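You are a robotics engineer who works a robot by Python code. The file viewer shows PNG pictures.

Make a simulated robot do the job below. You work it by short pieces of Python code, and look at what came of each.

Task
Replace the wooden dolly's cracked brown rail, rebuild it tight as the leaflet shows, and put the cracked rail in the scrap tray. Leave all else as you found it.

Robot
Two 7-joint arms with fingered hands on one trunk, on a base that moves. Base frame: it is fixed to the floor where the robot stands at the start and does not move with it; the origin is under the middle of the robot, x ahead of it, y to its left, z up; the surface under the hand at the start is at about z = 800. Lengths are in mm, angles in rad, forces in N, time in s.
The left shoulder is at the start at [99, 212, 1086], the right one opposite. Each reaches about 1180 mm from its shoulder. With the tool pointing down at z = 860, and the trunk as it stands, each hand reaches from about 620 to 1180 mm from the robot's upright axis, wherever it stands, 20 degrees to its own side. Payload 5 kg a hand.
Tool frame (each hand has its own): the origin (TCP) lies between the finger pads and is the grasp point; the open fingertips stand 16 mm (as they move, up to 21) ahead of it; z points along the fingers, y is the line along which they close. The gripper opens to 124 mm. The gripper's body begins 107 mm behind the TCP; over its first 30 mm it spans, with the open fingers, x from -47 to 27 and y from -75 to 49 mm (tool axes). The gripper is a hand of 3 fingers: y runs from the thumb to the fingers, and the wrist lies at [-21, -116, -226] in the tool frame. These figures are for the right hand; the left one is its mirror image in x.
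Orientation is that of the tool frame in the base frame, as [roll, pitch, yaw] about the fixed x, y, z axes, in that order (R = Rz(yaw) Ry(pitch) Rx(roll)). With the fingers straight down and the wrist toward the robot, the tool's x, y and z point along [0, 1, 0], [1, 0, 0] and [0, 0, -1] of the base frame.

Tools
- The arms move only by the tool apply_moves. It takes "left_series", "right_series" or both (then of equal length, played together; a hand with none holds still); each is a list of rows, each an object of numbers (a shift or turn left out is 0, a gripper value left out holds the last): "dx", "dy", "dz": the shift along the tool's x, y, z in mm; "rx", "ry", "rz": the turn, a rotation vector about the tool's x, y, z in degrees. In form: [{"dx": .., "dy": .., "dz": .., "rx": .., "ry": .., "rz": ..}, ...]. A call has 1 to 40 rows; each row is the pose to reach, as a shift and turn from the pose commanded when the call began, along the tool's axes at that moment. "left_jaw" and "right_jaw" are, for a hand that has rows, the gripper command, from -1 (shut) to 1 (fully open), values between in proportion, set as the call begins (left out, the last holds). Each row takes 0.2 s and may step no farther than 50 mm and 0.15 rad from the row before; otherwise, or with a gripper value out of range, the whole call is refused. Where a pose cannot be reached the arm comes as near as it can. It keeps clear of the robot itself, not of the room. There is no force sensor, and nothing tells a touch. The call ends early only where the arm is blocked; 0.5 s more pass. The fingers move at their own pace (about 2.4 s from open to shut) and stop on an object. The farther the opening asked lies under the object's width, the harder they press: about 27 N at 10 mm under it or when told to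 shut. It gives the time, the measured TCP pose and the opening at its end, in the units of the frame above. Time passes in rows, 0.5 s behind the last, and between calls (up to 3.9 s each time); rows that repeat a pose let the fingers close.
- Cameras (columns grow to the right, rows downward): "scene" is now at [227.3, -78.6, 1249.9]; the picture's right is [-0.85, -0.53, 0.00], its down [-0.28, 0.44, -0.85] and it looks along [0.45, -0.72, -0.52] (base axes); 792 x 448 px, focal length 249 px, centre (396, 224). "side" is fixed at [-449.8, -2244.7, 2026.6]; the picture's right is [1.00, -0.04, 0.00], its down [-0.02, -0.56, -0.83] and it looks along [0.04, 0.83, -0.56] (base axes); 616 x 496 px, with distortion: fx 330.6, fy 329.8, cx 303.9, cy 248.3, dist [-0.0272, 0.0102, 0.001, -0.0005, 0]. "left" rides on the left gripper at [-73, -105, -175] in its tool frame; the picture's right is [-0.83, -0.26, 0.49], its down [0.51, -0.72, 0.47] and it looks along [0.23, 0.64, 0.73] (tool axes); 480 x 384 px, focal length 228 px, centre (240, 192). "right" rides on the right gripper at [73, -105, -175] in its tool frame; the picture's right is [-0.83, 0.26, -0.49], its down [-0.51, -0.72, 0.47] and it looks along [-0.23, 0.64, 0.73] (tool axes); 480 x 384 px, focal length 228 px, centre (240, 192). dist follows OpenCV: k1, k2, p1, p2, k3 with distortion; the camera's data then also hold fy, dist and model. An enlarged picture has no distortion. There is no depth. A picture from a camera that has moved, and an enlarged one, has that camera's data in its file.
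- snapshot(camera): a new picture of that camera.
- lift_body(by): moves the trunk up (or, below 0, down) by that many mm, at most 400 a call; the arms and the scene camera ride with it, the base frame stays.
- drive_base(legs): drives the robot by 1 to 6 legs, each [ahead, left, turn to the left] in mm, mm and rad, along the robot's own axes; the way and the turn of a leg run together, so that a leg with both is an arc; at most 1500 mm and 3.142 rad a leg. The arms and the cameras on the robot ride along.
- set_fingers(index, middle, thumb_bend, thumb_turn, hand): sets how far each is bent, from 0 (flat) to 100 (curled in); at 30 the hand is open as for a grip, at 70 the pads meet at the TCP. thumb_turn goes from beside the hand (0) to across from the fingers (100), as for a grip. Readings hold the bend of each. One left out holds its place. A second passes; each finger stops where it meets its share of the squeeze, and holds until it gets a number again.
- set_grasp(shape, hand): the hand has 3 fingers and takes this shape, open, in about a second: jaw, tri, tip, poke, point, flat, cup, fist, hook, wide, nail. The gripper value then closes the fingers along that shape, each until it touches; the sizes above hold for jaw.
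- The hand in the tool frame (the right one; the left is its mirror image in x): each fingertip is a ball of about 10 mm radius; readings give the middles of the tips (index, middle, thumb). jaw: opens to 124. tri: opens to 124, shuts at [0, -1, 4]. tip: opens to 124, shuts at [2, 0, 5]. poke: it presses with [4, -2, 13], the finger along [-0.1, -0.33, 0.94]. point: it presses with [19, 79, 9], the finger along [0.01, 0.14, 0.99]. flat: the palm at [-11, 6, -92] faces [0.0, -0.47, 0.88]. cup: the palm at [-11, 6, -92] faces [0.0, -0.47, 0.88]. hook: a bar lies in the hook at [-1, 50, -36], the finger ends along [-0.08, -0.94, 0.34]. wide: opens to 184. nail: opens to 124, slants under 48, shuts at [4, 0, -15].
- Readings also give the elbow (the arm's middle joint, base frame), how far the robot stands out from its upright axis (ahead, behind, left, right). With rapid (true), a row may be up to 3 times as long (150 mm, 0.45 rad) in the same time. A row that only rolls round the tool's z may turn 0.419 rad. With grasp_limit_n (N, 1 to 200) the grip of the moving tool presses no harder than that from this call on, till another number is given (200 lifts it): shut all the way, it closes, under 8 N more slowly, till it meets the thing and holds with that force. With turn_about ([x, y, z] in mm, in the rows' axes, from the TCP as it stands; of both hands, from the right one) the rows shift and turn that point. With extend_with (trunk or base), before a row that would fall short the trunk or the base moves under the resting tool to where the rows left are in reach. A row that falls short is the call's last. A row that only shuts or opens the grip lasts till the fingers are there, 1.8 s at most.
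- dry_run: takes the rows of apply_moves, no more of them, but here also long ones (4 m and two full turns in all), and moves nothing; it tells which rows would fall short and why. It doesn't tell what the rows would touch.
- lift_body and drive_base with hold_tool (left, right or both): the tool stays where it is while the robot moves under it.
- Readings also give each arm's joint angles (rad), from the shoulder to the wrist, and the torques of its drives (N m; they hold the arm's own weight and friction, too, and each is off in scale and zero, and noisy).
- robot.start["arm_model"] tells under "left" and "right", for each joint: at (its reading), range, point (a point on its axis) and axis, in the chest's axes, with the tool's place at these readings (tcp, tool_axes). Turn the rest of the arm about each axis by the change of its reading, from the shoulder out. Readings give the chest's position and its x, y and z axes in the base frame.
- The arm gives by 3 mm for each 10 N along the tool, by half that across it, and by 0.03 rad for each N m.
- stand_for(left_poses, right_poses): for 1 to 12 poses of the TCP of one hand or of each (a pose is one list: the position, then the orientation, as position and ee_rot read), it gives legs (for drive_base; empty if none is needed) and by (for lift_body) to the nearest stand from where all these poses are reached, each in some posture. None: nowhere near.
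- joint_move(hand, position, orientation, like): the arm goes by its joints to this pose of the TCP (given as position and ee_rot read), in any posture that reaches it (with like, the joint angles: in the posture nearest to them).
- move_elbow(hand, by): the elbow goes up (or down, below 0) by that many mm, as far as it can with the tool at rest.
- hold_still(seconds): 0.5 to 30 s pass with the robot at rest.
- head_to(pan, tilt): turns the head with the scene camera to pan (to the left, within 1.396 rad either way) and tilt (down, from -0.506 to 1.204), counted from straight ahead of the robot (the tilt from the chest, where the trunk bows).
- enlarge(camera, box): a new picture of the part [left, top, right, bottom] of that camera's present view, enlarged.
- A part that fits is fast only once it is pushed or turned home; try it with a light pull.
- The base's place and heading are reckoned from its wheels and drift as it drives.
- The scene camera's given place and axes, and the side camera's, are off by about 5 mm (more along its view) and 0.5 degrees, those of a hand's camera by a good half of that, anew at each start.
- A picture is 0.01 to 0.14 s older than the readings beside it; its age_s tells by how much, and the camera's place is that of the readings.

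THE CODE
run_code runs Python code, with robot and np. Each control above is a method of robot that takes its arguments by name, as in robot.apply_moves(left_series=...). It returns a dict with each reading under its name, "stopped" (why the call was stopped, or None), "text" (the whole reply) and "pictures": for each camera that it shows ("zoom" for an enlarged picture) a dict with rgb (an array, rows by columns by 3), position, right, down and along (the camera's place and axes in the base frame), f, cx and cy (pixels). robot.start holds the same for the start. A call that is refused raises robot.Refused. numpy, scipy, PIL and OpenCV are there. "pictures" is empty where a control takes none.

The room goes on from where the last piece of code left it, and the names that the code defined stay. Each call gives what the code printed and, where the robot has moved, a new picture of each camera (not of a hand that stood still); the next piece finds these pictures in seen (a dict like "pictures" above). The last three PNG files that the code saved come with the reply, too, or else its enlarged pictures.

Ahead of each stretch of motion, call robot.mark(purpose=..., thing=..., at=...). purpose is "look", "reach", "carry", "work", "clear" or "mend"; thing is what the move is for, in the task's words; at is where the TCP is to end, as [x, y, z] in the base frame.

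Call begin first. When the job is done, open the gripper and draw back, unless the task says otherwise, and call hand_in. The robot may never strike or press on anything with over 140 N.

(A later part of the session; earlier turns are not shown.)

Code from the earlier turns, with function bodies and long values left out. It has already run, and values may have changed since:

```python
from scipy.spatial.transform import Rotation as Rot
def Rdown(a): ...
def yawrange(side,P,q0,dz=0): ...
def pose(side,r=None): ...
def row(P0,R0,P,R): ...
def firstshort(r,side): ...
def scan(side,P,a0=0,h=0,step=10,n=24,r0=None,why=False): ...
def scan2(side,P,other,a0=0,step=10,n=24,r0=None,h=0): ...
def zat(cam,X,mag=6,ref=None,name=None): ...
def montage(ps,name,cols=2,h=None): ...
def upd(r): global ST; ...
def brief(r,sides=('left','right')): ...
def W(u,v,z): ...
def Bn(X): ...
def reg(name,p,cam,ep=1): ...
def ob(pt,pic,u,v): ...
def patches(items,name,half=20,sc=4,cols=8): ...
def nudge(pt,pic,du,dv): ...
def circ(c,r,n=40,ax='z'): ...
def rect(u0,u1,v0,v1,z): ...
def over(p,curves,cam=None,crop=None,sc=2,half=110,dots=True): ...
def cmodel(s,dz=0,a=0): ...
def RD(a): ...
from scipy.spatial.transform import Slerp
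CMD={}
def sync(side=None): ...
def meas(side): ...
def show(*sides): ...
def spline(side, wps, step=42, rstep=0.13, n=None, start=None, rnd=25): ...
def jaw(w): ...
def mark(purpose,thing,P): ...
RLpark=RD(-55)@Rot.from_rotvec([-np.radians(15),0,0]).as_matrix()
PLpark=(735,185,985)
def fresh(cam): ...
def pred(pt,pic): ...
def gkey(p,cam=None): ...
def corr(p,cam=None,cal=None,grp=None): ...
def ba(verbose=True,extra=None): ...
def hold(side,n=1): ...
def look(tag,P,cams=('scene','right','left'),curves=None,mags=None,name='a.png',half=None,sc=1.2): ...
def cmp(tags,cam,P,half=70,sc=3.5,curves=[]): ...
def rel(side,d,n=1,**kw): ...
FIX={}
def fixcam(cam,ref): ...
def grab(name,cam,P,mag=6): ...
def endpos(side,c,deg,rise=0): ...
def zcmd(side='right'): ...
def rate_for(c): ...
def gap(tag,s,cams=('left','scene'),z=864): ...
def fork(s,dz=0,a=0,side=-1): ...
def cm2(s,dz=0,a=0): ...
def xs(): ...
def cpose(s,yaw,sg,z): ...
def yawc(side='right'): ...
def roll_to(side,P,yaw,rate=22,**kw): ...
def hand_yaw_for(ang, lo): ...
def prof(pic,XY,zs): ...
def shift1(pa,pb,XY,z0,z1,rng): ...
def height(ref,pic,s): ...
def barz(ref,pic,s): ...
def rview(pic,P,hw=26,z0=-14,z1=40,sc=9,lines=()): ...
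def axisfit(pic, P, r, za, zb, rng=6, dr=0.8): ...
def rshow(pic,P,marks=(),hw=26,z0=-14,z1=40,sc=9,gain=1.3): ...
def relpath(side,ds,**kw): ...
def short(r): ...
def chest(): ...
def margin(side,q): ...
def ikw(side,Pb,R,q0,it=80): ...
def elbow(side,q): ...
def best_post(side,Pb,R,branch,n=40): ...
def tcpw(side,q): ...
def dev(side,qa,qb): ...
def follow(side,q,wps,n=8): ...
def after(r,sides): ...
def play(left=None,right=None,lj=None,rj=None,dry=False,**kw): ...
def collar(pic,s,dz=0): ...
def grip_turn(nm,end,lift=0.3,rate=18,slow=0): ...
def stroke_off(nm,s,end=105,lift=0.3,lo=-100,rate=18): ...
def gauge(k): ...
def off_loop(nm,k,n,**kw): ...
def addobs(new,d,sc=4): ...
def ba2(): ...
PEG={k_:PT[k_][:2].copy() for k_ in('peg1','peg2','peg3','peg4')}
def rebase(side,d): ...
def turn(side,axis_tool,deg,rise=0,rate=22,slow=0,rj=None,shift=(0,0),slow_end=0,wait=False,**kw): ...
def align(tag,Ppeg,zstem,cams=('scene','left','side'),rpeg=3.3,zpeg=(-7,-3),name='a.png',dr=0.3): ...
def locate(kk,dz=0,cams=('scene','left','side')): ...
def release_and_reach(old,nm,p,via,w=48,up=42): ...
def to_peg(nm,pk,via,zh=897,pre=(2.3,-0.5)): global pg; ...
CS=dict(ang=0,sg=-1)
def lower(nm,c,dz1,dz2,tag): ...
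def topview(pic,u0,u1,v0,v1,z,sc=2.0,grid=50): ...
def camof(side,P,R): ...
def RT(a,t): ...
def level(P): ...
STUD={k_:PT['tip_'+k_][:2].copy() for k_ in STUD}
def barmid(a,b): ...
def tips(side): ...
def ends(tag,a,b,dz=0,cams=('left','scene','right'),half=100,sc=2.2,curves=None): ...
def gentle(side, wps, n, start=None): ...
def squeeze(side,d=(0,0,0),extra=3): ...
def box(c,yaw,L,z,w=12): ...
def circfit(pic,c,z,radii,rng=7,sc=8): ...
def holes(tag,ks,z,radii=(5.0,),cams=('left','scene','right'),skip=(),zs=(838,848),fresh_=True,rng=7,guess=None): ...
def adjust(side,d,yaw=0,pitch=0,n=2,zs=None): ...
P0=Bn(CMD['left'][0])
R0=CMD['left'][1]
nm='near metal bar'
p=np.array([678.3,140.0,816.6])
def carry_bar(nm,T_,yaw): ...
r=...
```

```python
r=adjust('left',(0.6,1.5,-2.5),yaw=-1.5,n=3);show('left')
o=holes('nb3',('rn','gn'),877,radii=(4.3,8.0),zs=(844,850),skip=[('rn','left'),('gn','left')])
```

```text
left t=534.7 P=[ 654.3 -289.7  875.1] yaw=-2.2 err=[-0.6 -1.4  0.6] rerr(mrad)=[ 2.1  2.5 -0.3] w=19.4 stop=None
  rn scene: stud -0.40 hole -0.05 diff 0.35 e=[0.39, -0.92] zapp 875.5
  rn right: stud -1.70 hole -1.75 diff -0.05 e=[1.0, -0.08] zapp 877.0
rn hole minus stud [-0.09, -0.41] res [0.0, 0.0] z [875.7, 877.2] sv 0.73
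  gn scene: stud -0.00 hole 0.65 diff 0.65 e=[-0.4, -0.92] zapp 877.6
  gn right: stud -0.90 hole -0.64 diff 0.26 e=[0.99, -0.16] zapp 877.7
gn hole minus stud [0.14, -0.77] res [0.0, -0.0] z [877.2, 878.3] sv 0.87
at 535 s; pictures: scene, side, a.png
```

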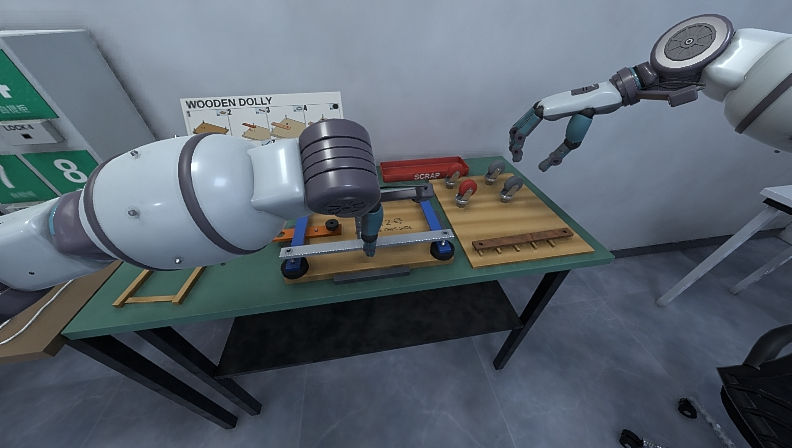

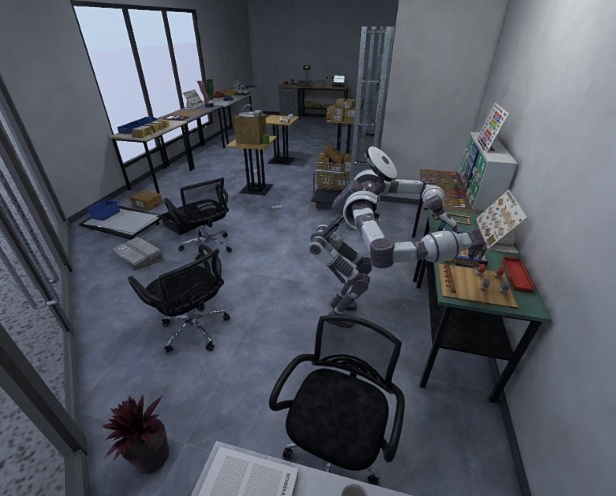

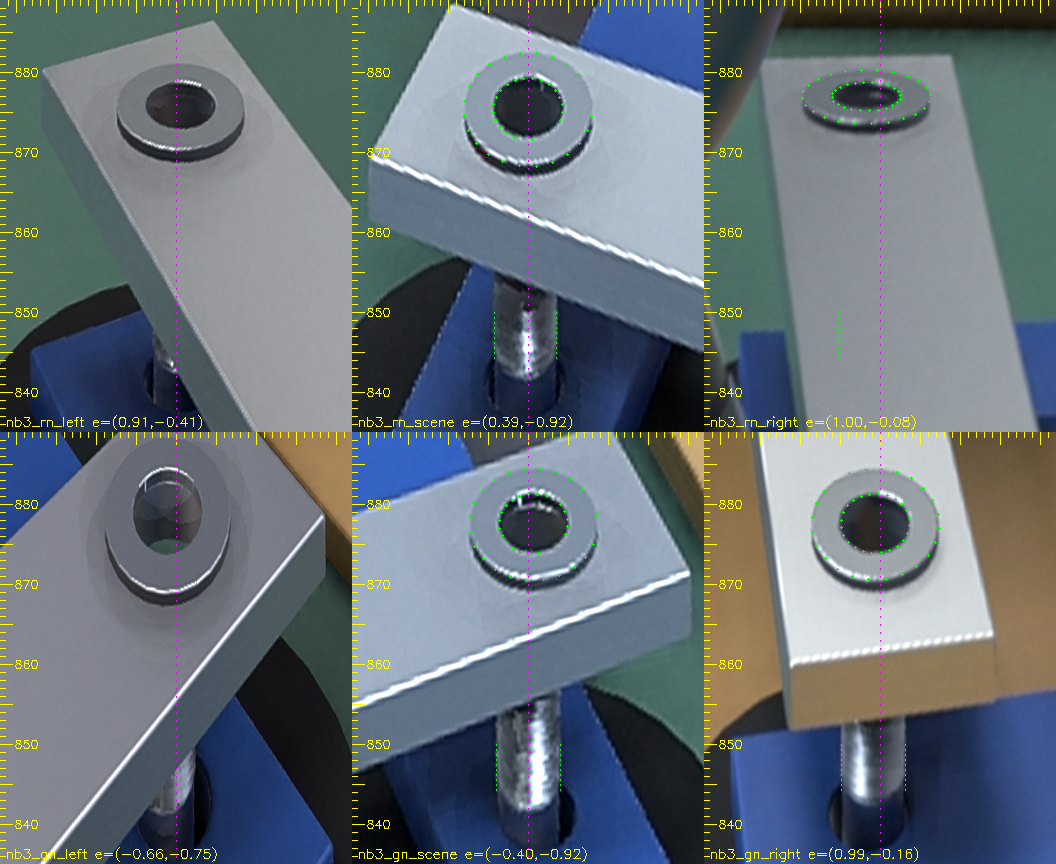

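```python
r=adjust('left',(0.2,0.4,-9),zs=[-1.5,-3.5,-5.5,-7.5,-9]);show('left')
o=holes('nb4',('rn','gn'),868,radii=(4.3,8.0),zs=(843,847),skip=[('rn','left'),('gn','left')])
```

```text
left t=536.0 P=[ 654.4 -288.2  866.6] yaw=-2.1 err=[-0.6 -0.3  1.1] rerr(mrad)=[2.  0.5 1.7] w=19.4 stop=None
  rn scene: stud -0.40 hole 0.05 diff 0.45 e=[0.39, -0.92] zapp 868.1
  rn right: stud -0.20 hole -1.47 diff -1.27 e=[1.0, -0.08] zapp 869.2
rn hole minus stud [-1.37, -1.06] res [0.0, 0.0] z [869.6, 869.7] sv 0.73
  gn scene: stud -0.00 hole 0.47 diff 0.47 e=[-0.4, -0.92] zapp 870.4
  gn right: stud -1.00 hole -0.10 diff 0.90 e=[0.99, -0.16] zapp 869.9
gn hole minus stud [0.77, -0.85] res [0.0, -0.0] z [869.4, 870.6] sv 0.87
at 536 s; pictures: scene, left, side, a.png
```

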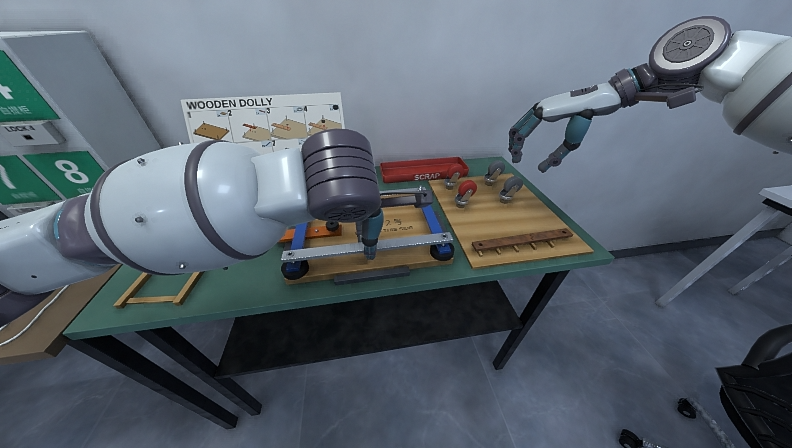

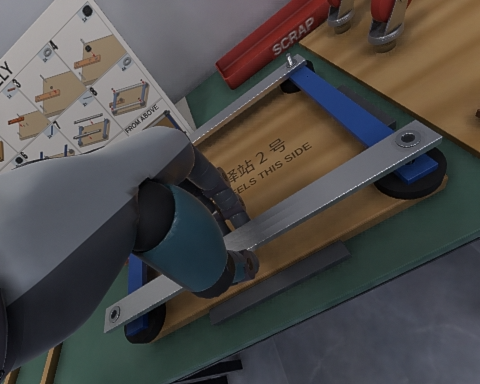

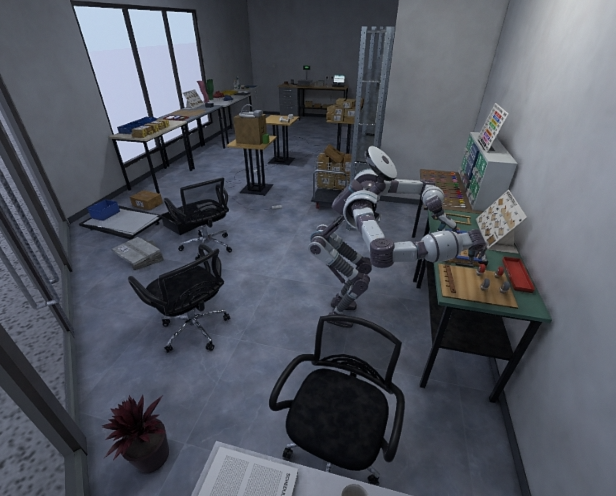

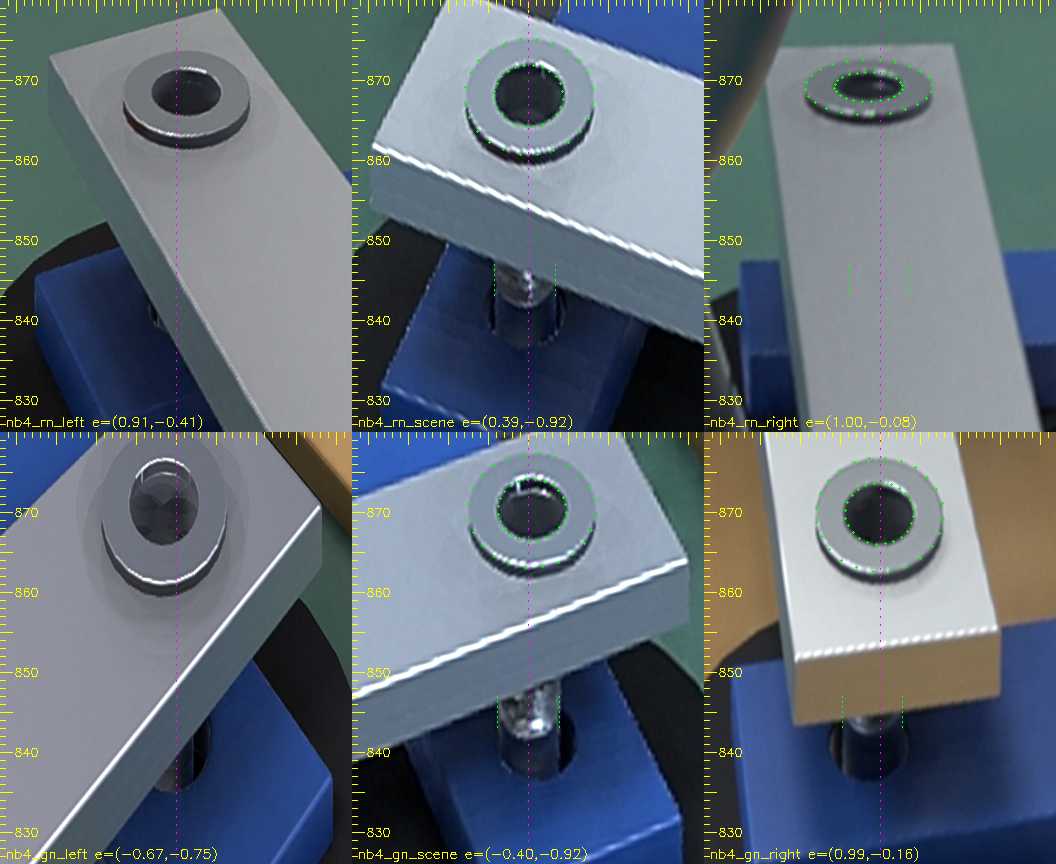

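```python
r=adjust('left',(0,0.6,-18.6),zs=[-1.5,-3.2,-5,-6.8,-8.6,-10.6,-13,-15.5,-17.5,-18.6]);show('left')
ends('nb5','rn','gn',dz=0)
```

```text
left t=538.3 P=[ 653.4 -287.4  849.1] yaw=-2.1 err=[-1.7 -0.   2.2] rerr(mrad)=[-0.  -0.6  1.7] w=19.6 stop=None
at 538 s; pictures: scene, left, side, a.png
```

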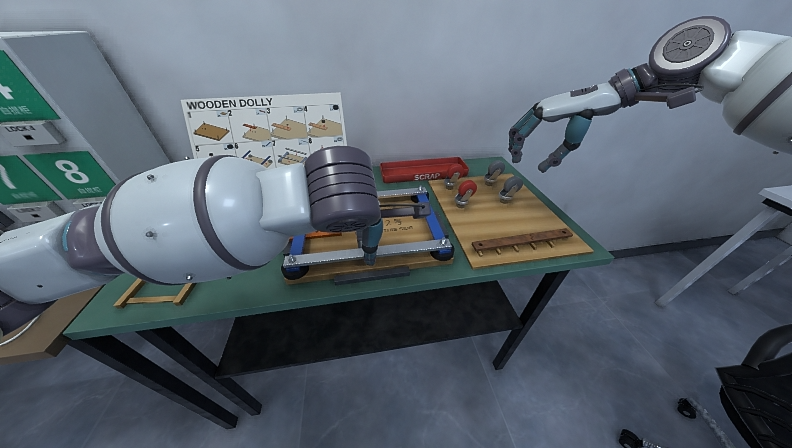

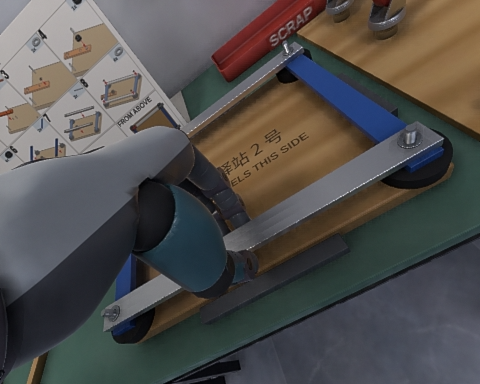

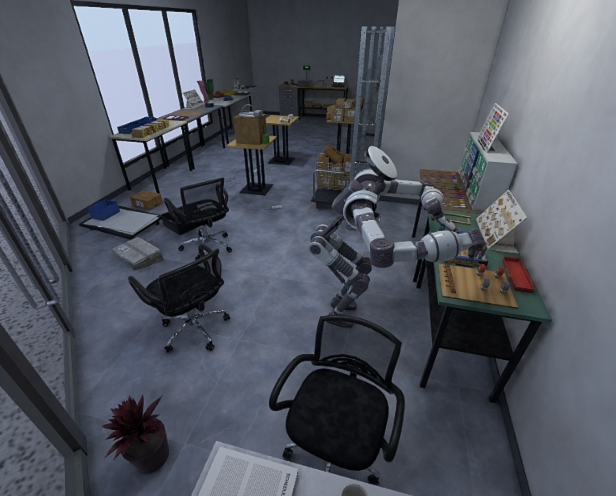

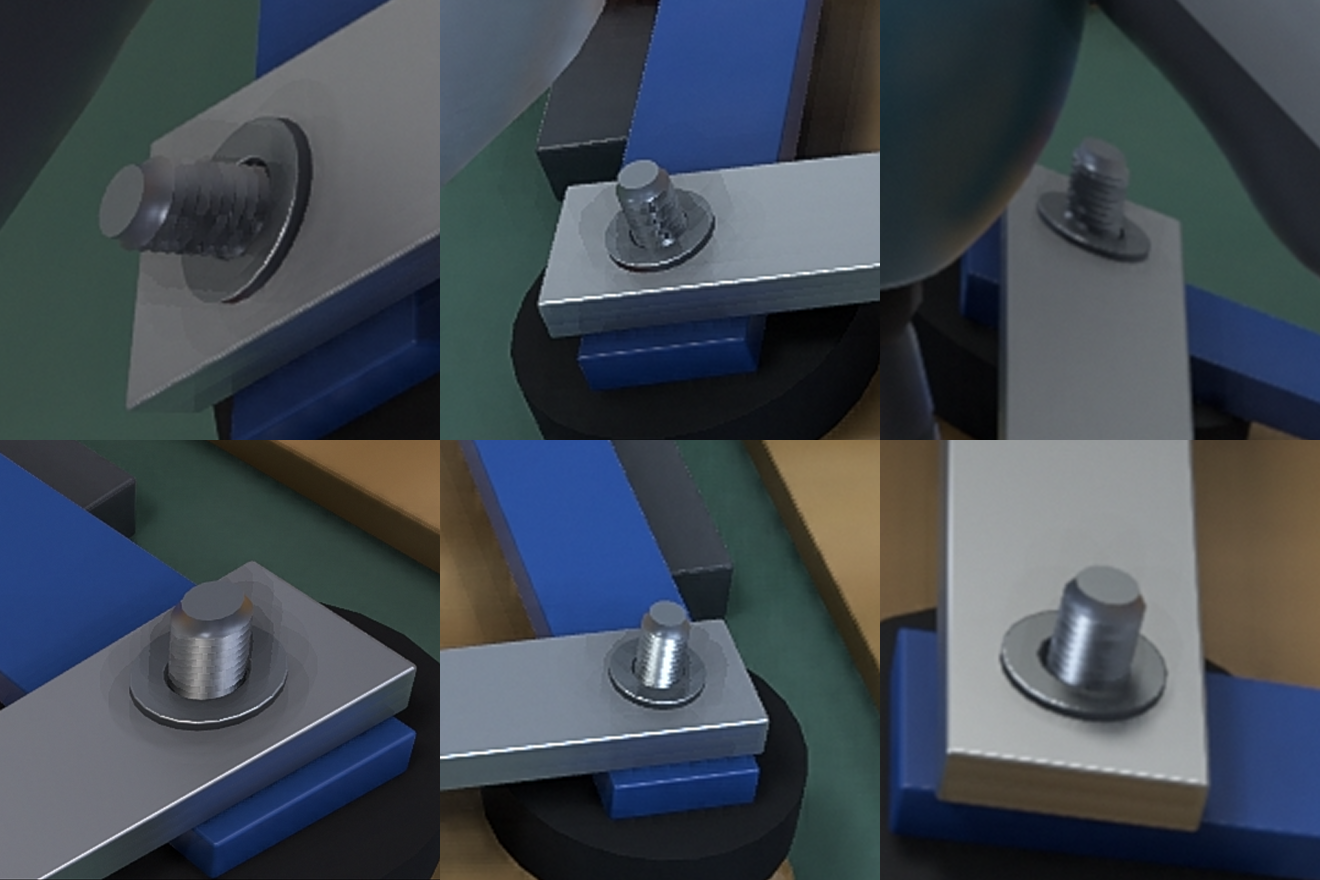

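```python
import inspect
show()
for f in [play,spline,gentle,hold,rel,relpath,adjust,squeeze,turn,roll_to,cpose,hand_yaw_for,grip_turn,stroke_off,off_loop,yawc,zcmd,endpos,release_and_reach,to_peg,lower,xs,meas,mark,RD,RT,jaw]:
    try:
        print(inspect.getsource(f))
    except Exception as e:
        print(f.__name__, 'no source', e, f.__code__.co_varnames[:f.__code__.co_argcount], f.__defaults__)
```

```text
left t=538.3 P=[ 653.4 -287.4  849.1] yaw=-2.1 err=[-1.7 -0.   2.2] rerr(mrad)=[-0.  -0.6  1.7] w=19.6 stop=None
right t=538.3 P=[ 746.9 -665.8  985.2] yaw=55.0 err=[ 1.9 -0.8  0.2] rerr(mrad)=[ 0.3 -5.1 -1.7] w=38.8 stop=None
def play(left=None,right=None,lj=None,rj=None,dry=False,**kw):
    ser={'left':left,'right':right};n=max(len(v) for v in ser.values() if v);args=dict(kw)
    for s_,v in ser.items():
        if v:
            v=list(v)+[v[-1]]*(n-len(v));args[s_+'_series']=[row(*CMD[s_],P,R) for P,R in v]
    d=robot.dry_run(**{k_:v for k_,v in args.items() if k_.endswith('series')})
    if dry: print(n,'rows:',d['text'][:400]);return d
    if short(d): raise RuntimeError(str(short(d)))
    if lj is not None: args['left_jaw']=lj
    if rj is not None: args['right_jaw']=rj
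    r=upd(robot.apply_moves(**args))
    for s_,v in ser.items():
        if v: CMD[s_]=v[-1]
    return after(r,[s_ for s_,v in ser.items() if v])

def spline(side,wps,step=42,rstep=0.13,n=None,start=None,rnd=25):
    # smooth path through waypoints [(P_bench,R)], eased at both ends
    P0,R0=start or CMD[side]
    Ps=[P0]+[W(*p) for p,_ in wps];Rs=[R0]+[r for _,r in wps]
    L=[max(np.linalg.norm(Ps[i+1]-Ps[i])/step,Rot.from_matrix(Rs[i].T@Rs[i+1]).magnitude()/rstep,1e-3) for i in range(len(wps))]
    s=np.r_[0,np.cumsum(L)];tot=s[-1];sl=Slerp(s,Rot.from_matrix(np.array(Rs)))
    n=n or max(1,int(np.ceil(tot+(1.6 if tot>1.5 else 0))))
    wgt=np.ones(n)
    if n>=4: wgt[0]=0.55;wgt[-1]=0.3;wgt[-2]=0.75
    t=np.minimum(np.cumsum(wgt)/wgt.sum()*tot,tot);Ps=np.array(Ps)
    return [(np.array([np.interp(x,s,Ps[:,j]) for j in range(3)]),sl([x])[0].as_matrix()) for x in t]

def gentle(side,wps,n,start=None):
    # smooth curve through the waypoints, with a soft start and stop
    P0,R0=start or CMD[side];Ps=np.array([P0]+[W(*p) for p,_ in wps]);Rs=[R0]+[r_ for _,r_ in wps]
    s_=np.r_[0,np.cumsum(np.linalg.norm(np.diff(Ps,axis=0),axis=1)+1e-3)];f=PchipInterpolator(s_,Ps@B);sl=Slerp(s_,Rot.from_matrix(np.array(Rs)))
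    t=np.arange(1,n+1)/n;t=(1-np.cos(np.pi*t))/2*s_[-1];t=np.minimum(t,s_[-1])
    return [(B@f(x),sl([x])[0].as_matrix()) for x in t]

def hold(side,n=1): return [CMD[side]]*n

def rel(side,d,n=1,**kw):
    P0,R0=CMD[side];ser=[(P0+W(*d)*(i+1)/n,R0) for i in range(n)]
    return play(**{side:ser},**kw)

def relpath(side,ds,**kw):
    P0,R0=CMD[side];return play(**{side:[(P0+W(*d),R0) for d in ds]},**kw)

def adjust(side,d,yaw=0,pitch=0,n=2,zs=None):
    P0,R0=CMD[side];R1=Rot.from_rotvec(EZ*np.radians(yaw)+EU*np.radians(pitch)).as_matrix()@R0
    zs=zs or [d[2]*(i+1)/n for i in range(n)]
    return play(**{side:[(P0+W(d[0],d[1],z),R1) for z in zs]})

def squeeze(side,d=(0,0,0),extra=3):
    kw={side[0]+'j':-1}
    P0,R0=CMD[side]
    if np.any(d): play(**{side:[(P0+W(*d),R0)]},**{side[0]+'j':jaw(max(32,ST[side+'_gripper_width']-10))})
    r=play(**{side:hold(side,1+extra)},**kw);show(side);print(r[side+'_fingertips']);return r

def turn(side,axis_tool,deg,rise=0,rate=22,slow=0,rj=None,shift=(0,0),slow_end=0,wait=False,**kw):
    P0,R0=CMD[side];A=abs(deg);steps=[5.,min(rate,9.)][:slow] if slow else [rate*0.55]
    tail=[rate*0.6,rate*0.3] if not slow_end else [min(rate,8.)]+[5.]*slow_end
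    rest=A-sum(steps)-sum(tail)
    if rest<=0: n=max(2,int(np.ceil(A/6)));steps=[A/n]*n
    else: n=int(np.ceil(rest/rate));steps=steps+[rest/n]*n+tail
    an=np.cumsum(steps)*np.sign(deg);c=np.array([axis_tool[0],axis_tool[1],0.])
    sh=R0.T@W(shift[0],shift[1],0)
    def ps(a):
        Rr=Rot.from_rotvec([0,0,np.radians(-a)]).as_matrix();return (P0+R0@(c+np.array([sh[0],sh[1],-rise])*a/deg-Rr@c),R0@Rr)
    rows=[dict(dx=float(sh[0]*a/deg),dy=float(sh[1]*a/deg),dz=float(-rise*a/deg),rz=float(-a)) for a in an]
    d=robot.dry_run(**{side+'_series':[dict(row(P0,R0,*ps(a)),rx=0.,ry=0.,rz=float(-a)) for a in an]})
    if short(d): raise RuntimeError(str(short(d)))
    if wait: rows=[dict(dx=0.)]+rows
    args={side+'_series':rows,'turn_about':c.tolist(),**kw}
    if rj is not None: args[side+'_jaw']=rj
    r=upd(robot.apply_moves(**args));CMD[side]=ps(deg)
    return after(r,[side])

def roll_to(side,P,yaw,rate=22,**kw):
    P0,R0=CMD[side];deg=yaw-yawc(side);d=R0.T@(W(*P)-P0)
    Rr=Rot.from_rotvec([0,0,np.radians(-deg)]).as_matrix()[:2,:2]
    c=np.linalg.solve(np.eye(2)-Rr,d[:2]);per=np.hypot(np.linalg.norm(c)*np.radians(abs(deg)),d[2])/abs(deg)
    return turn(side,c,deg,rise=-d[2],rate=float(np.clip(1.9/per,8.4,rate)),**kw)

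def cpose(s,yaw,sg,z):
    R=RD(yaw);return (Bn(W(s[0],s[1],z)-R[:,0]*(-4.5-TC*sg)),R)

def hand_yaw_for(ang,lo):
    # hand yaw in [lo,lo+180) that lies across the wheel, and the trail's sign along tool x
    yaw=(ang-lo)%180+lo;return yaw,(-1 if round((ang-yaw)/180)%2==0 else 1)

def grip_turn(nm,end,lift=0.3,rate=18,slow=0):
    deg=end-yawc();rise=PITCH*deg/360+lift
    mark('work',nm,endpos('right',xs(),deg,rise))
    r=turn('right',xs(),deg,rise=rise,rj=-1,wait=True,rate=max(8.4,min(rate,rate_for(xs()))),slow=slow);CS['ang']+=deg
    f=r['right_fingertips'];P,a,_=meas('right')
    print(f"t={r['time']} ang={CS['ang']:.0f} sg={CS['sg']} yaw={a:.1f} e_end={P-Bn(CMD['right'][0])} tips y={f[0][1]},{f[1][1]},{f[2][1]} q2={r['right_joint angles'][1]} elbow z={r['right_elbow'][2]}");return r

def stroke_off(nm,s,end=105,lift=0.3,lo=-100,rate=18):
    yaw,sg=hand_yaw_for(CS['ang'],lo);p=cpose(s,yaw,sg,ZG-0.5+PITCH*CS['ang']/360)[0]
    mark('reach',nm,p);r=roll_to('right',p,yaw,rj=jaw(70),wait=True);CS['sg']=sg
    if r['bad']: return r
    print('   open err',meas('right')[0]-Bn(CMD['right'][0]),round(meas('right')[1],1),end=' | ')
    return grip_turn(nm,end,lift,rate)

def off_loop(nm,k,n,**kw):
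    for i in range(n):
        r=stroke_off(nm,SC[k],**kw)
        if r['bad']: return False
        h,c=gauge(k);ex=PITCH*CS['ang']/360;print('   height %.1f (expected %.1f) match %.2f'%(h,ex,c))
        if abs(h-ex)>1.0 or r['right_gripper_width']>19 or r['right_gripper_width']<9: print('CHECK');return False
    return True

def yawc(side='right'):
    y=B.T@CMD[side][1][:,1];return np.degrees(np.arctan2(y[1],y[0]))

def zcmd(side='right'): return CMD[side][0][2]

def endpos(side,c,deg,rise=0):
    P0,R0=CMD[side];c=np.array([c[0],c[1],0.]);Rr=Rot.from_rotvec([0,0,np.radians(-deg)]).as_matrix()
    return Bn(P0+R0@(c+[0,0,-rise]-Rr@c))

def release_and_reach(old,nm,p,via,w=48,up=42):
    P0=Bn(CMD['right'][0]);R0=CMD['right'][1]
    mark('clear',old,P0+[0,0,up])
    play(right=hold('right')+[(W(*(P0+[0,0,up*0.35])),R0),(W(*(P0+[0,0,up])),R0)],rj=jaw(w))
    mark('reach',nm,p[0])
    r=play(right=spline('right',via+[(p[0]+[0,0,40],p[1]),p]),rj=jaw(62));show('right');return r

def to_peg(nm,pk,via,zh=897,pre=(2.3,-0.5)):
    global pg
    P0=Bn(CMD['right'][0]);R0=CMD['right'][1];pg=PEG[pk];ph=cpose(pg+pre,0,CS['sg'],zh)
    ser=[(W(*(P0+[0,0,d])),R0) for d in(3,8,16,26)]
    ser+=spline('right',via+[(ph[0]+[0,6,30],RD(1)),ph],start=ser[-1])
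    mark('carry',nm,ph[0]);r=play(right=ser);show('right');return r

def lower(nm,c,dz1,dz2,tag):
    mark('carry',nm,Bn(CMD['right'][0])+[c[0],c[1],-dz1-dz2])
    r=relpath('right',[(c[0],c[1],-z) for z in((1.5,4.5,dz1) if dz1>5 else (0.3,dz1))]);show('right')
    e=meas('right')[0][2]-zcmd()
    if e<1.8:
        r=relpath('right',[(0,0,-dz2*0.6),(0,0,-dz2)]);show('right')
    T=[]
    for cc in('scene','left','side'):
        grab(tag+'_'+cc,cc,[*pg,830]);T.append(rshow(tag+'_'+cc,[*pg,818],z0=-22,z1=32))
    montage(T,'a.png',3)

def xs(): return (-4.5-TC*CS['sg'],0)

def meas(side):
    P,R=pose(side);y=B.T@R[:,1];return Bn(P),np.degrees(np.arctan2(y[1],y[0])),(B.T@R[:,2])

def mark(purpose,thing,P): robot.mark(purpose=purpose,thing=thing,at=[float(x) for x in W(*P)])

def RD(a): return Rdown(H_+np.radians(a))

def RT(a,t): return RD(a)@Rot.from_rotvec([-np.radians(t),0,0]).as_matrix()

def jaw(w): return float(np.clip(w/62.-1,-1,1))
at 538 s; pictures: none, as the robot has not moved
```

```python
from PIL import Image
for c in ('scene','side'):
    p=robot.snapshot(camera=c)['pictures'][c]
    Image.fromarray(p['rgb']).resize((p['rgb'].shape[1]*2,p['rgb'].shape[0]*2),Image.LANCZOS).save(c+'.png')
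```

```text
at 538 s; pictures: scene.png, side.png
```

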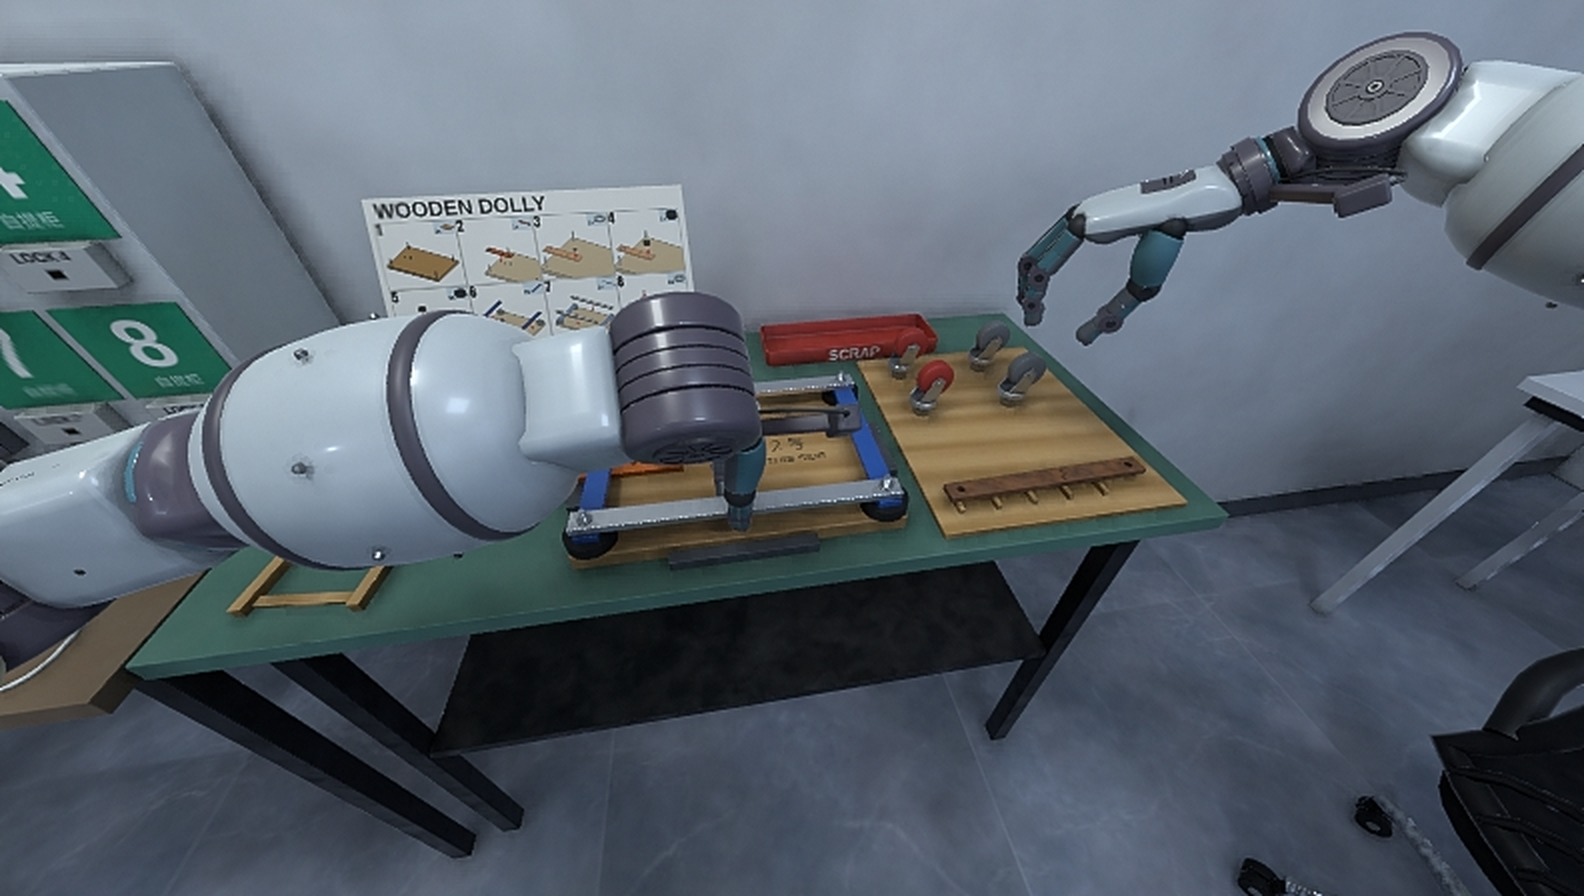

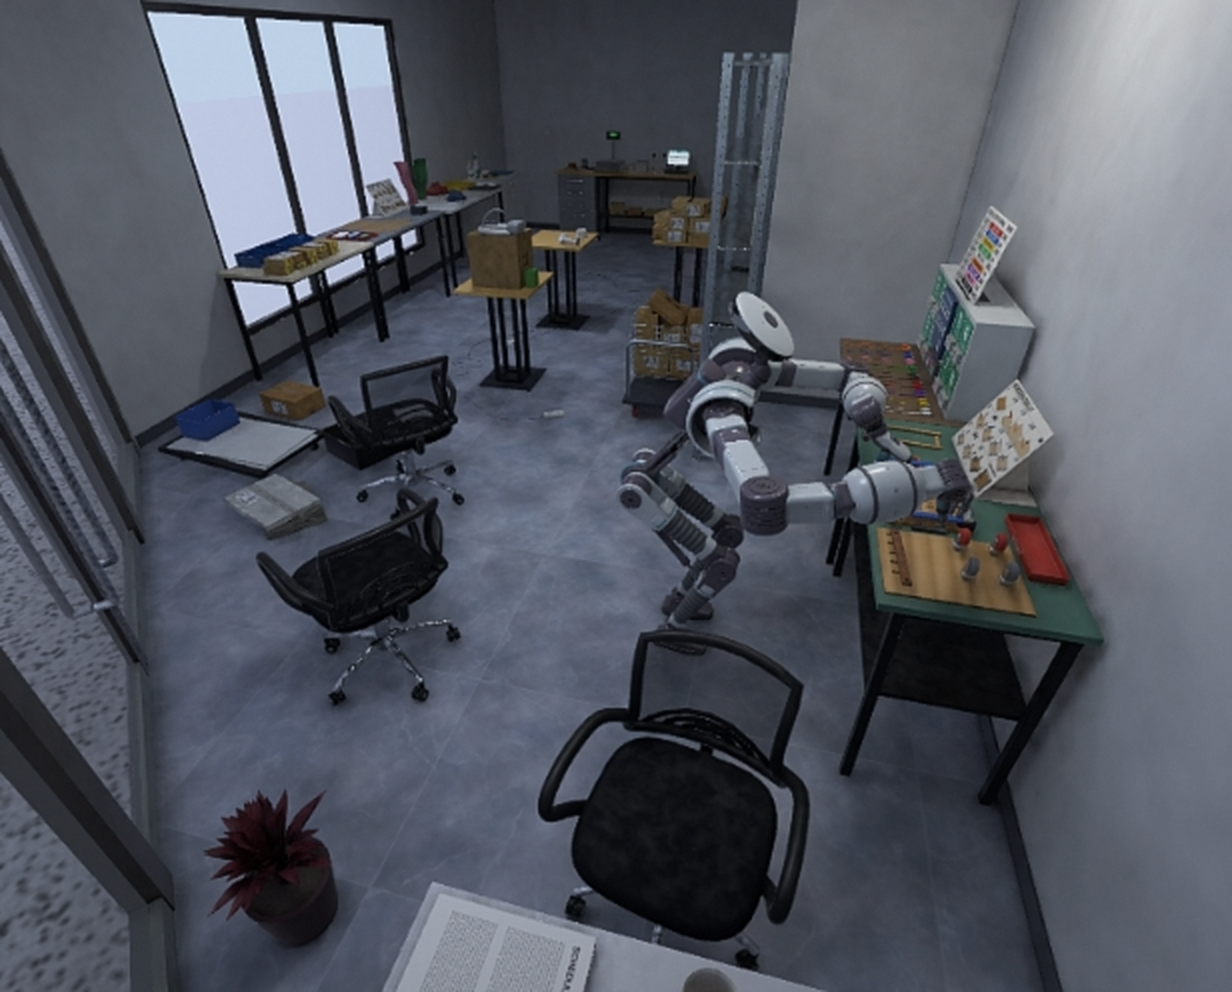

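```python
T=[]
for pk in('peg1','peg2'):
    s=PEG[pk]
    for c in('scene','right','side'):
        n=f'pk_{pk}_{c}';grab(n,c,[*s,850],6 if c!='right' else 3)
        T.append(over(n,cm2(s,-44.6,0),crop=[*s,850],half=130 if c!='right' else 200,sc=1.8 if c!='right' else 1.17))
montage(T,'a.png',3)
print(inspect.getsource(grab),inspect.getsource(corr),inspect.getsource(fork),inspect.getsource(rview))
print(FIX.keys())
```

```text
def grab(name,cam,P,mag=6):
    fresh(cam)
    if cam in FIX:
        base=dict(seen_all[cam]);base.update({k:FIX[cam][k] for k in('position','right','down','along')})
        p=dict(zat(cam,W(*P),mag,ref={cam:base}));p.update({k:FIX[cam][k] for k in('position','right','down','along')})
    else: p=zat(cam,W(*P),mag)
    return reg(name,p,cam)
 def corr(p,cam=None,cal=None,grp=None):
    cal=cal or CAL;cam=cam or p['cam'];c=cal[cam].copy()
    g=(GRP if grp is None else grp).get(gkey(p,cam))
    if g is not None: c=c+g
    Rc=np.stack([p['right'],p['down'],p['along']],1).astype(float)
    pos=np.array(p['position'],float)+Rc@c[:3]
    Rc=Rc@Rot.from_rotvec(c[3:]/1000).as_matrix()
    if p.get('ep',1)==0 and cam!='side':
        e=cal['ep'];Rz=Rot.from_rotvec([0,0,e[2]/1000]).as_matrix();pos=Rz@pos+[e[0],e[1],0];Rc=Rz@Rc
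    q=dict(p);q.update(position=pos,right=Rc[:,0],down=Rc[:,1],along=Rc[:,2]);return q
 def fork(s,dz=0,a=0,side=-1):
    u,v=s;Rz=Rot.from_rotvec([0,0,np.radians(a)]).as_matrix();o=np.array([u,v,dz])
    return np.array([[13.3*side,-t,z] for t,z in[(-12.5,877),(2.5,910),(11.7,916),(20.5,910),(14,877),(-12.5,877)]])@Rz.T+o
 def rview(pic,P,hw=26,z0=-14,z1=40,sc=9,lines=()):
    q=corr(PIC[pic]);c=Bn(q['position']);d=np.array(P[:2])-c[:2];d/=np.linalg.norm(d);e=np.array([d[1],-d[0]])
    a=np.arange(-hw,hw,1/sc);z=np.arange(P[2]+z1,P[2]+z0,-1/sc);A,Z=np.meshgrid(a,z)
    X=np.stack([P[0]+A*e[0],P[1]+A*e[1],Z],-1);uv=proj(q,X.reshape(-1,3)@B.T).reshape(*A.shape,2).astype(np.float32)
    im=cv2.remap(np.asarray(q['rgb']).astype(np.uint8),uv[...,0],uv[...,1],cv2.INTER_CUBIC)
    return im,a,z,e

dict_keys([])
at 538 s; pictures: a.png
```

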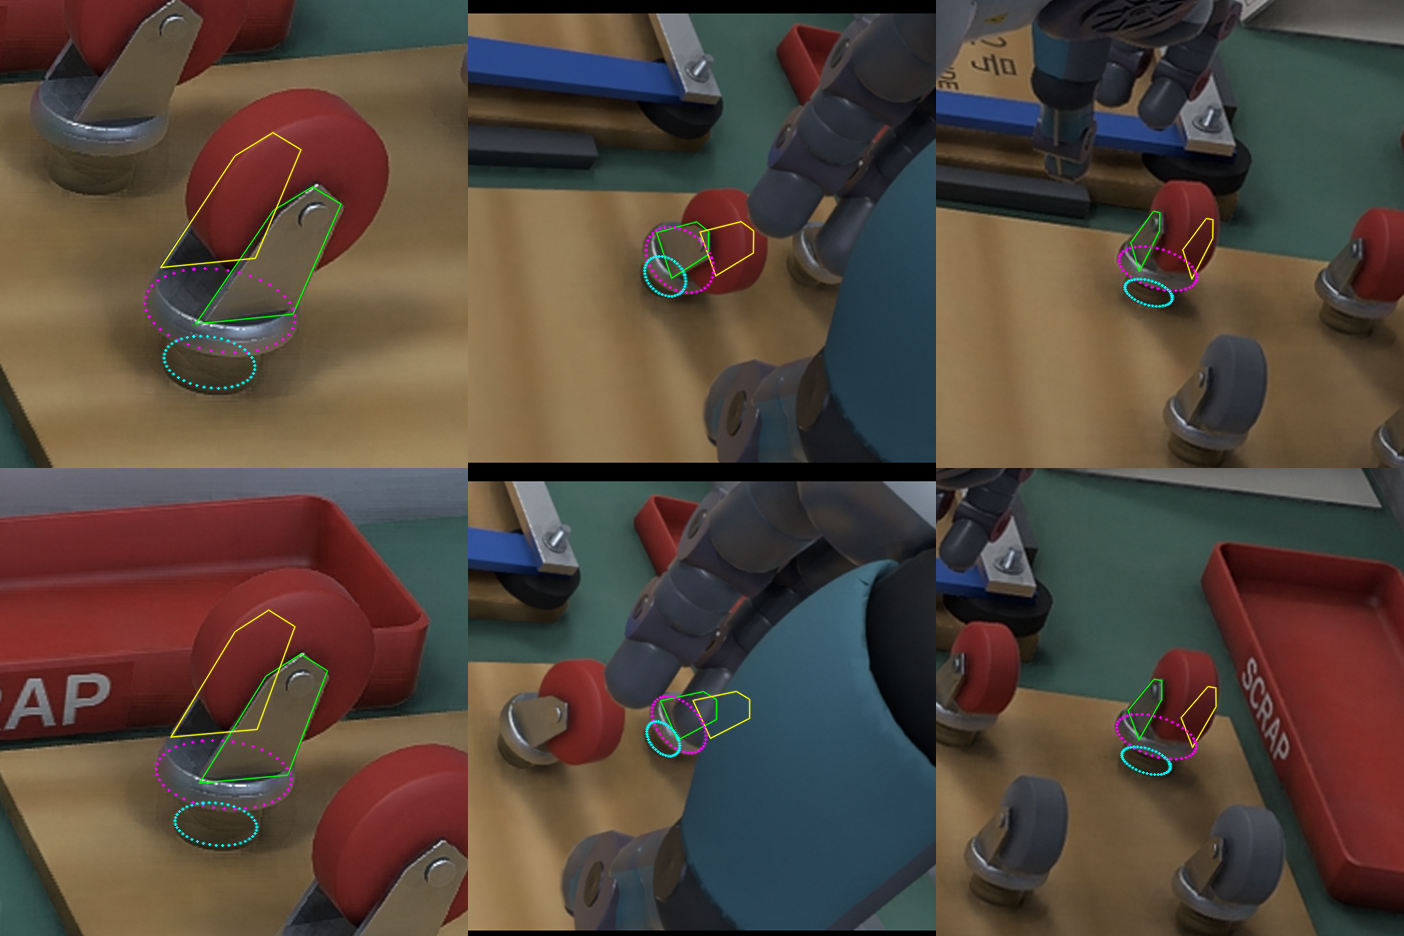

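```python
CS['sg']=-1
P0=Bn(CMD['left'][0]);R0=CMD['left'][1]
s1=hold('left')+[(W(*(P0+[0,0,14])),R0),(W(*(P0+[0,0,42])),R0)]
p=cpose(PEG['peg1'],0,-1,881.5)
Rm=Slerp([0,1],Rot.from_matrix([R0,RLpark]))([0.45])[0].as_matrix()
sl=spline('left',[(P0+[5,40,100],R0),((690,-60,985),Rm),(PLpark,RLpark)],start=s1[-1])
sr=spline('right',[(p[0]+[-8,-8,62],RD(6)),(p[0]+[0,0,36],p[1]),p],n=len(sl))
print(len(sl),p[0])
play(left=s1+sl,right=hold('right',3)+sr,dry=True)
mark('clear','near metal bar',P0+[0,0,42])
r=play(left=s1,lj=jaw(38));show('left')
if not r['bad']:
    mark('reach','red caster',p[0])
    r=play(left=sl,right=sr,rj=jaw(56));show()
    print(r['right_joint angles'],r['right_elbow'],r['left_elbow'])
    look('pk1',[*PEG['peg1'],855],cams=('scene','left','right'),curves=cm2(PEG['peg1'],-44.6,0),mags={'right':3})
```

```text
14 [ 834.1 -570.6  881.5]
17 rows: every row is in reach
left fingertips at the last pose, as now bent (base frame): [[755.0, -53.0, 987.0], [778.0, -46.0, 986.0], [751.0, -15.0, 978.0]]
right fingertips at the last pose, as now bent (base frame): [[667.0, -786.0, 876.0], [659.0, -809.0, 876.0], [608.0, -777.0, 878.0]]
left t=540.4 P=[ 653.9 -288.1  891.7] yaw=-2.1 err=[-1.1 -0.8  2.8] rerr(mrad)=[0.  0.6 1.7] w=37.9 stop=None
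left t=543.7 P=[733.3 183.6 987.5] yaw=-55.1 err=[-1.7 -1.4  2.5] rerr(mrad)=[-7.  -3.6 -2.9] w=37.8 stop=None
right t=543.7 P=[ 833.9 -568.7  881.7] yaw=0.3 err=[-0.1  2.   0.2] rerr(mrad)=[-1.   4.6  5.2] w=54.0 stop=None
[2.529, 1.011, -1.953, 1.84, 1.189, -1.004, 0.962] [115.9, -945.3, 1161.9] [335.5, 324.7, 1064.9]
at 544 s; pictures: scene, right, left, side, a.png
```

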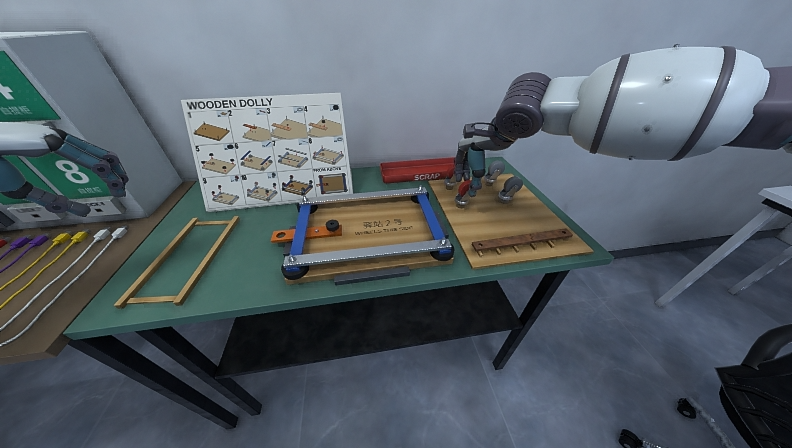

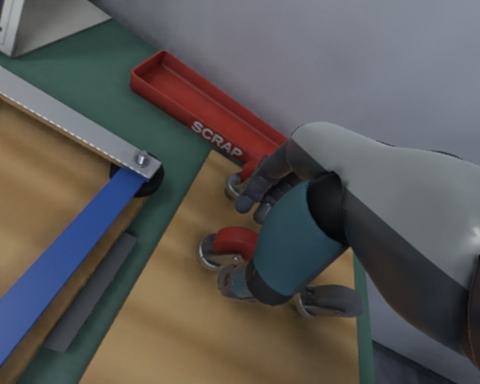

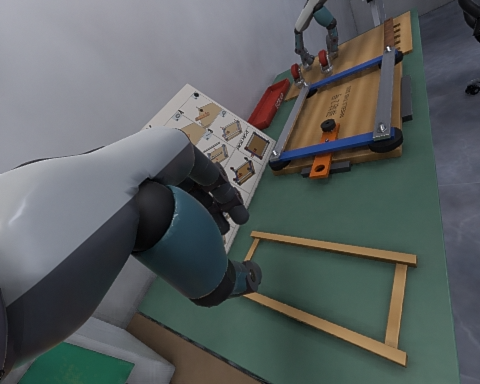

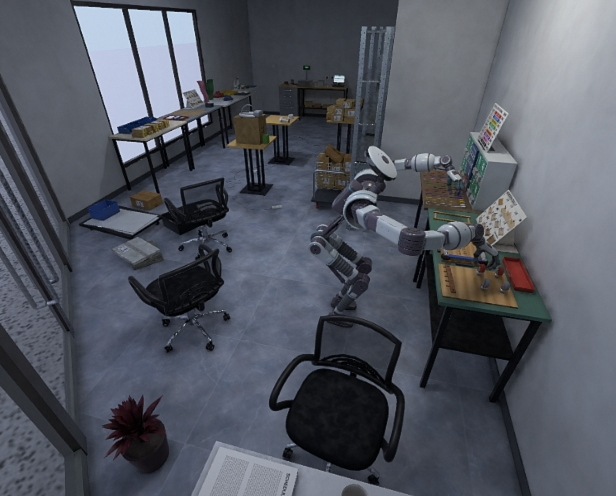

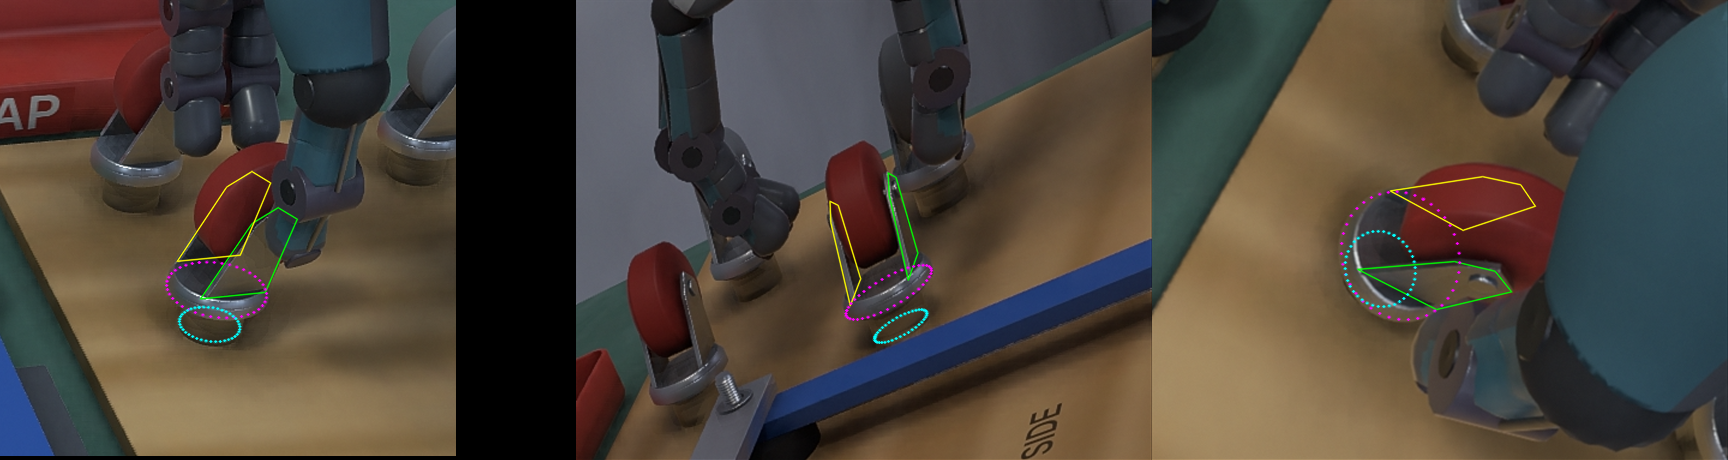

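```python
grab('leftpark2','left',[*STUD['rn'],860],3);fixcam('left','leftpark2')
T=[];SREF={}
for k in('rn','rf','gn','gf'):
    for c in('scene','left','side'):
        n=f'stud_{k}_{c}';P=[*STUD[k],863.8];grab(n,c,[*STUD[k],870],6)
        c1,r1,e=axisfit(n,P,3.9,853.5,859,rng=3.5,dr=0.3);SREF[k,c]=c1
        print(k,c,'%.2f r %.1f'%(c1,r1),e.round(2).tolist())
        T.append(rshow(n,P,[(c1,r1,853.5,859)],hw=20,z0=-28,z1=8,sc=8))
montage(T,'a.png',6)
z=robot.enlarge(camera='scene',box=[175,85,360,215])['pictures']['zoom']
Image.fromarray(z['rgb']).resize((1400,int(1400*z['rgb'].shape[0]/z['rgb'].shape[1])),Image.LANCZOS).save('b.png')
```

```text
rn scene -2.60 r 3.6 [0.39, -0.92]
rn left -0.00 r 3.8 [-0.99, -0.17]
rn side -1.80 r 4.0 [0.98, -0.2]
rf scene -0.50 r 3.9 [0.25, -0.97]
rf left -0.30 r 3.6 [-0.81, -0.59]
rf side 3.30 r 4.2 [0.96, -0.29]
gn scene -0.45 r 3.6 [-0.4, -0.92]
gn left -0.50 r 3.7 [-1.0, -0.09]
gn side -3.50 r 3.9 [0.97, -0.23]
gf scene -0.40 r 3.9 [-0.27, -0.96]
gf left -0.90 r 3.6 [-0.93, -0.37]
gf side 3.45 r 4.2 [0.94, -0.34]
at 544 s; pictures: a.png, b.png
```

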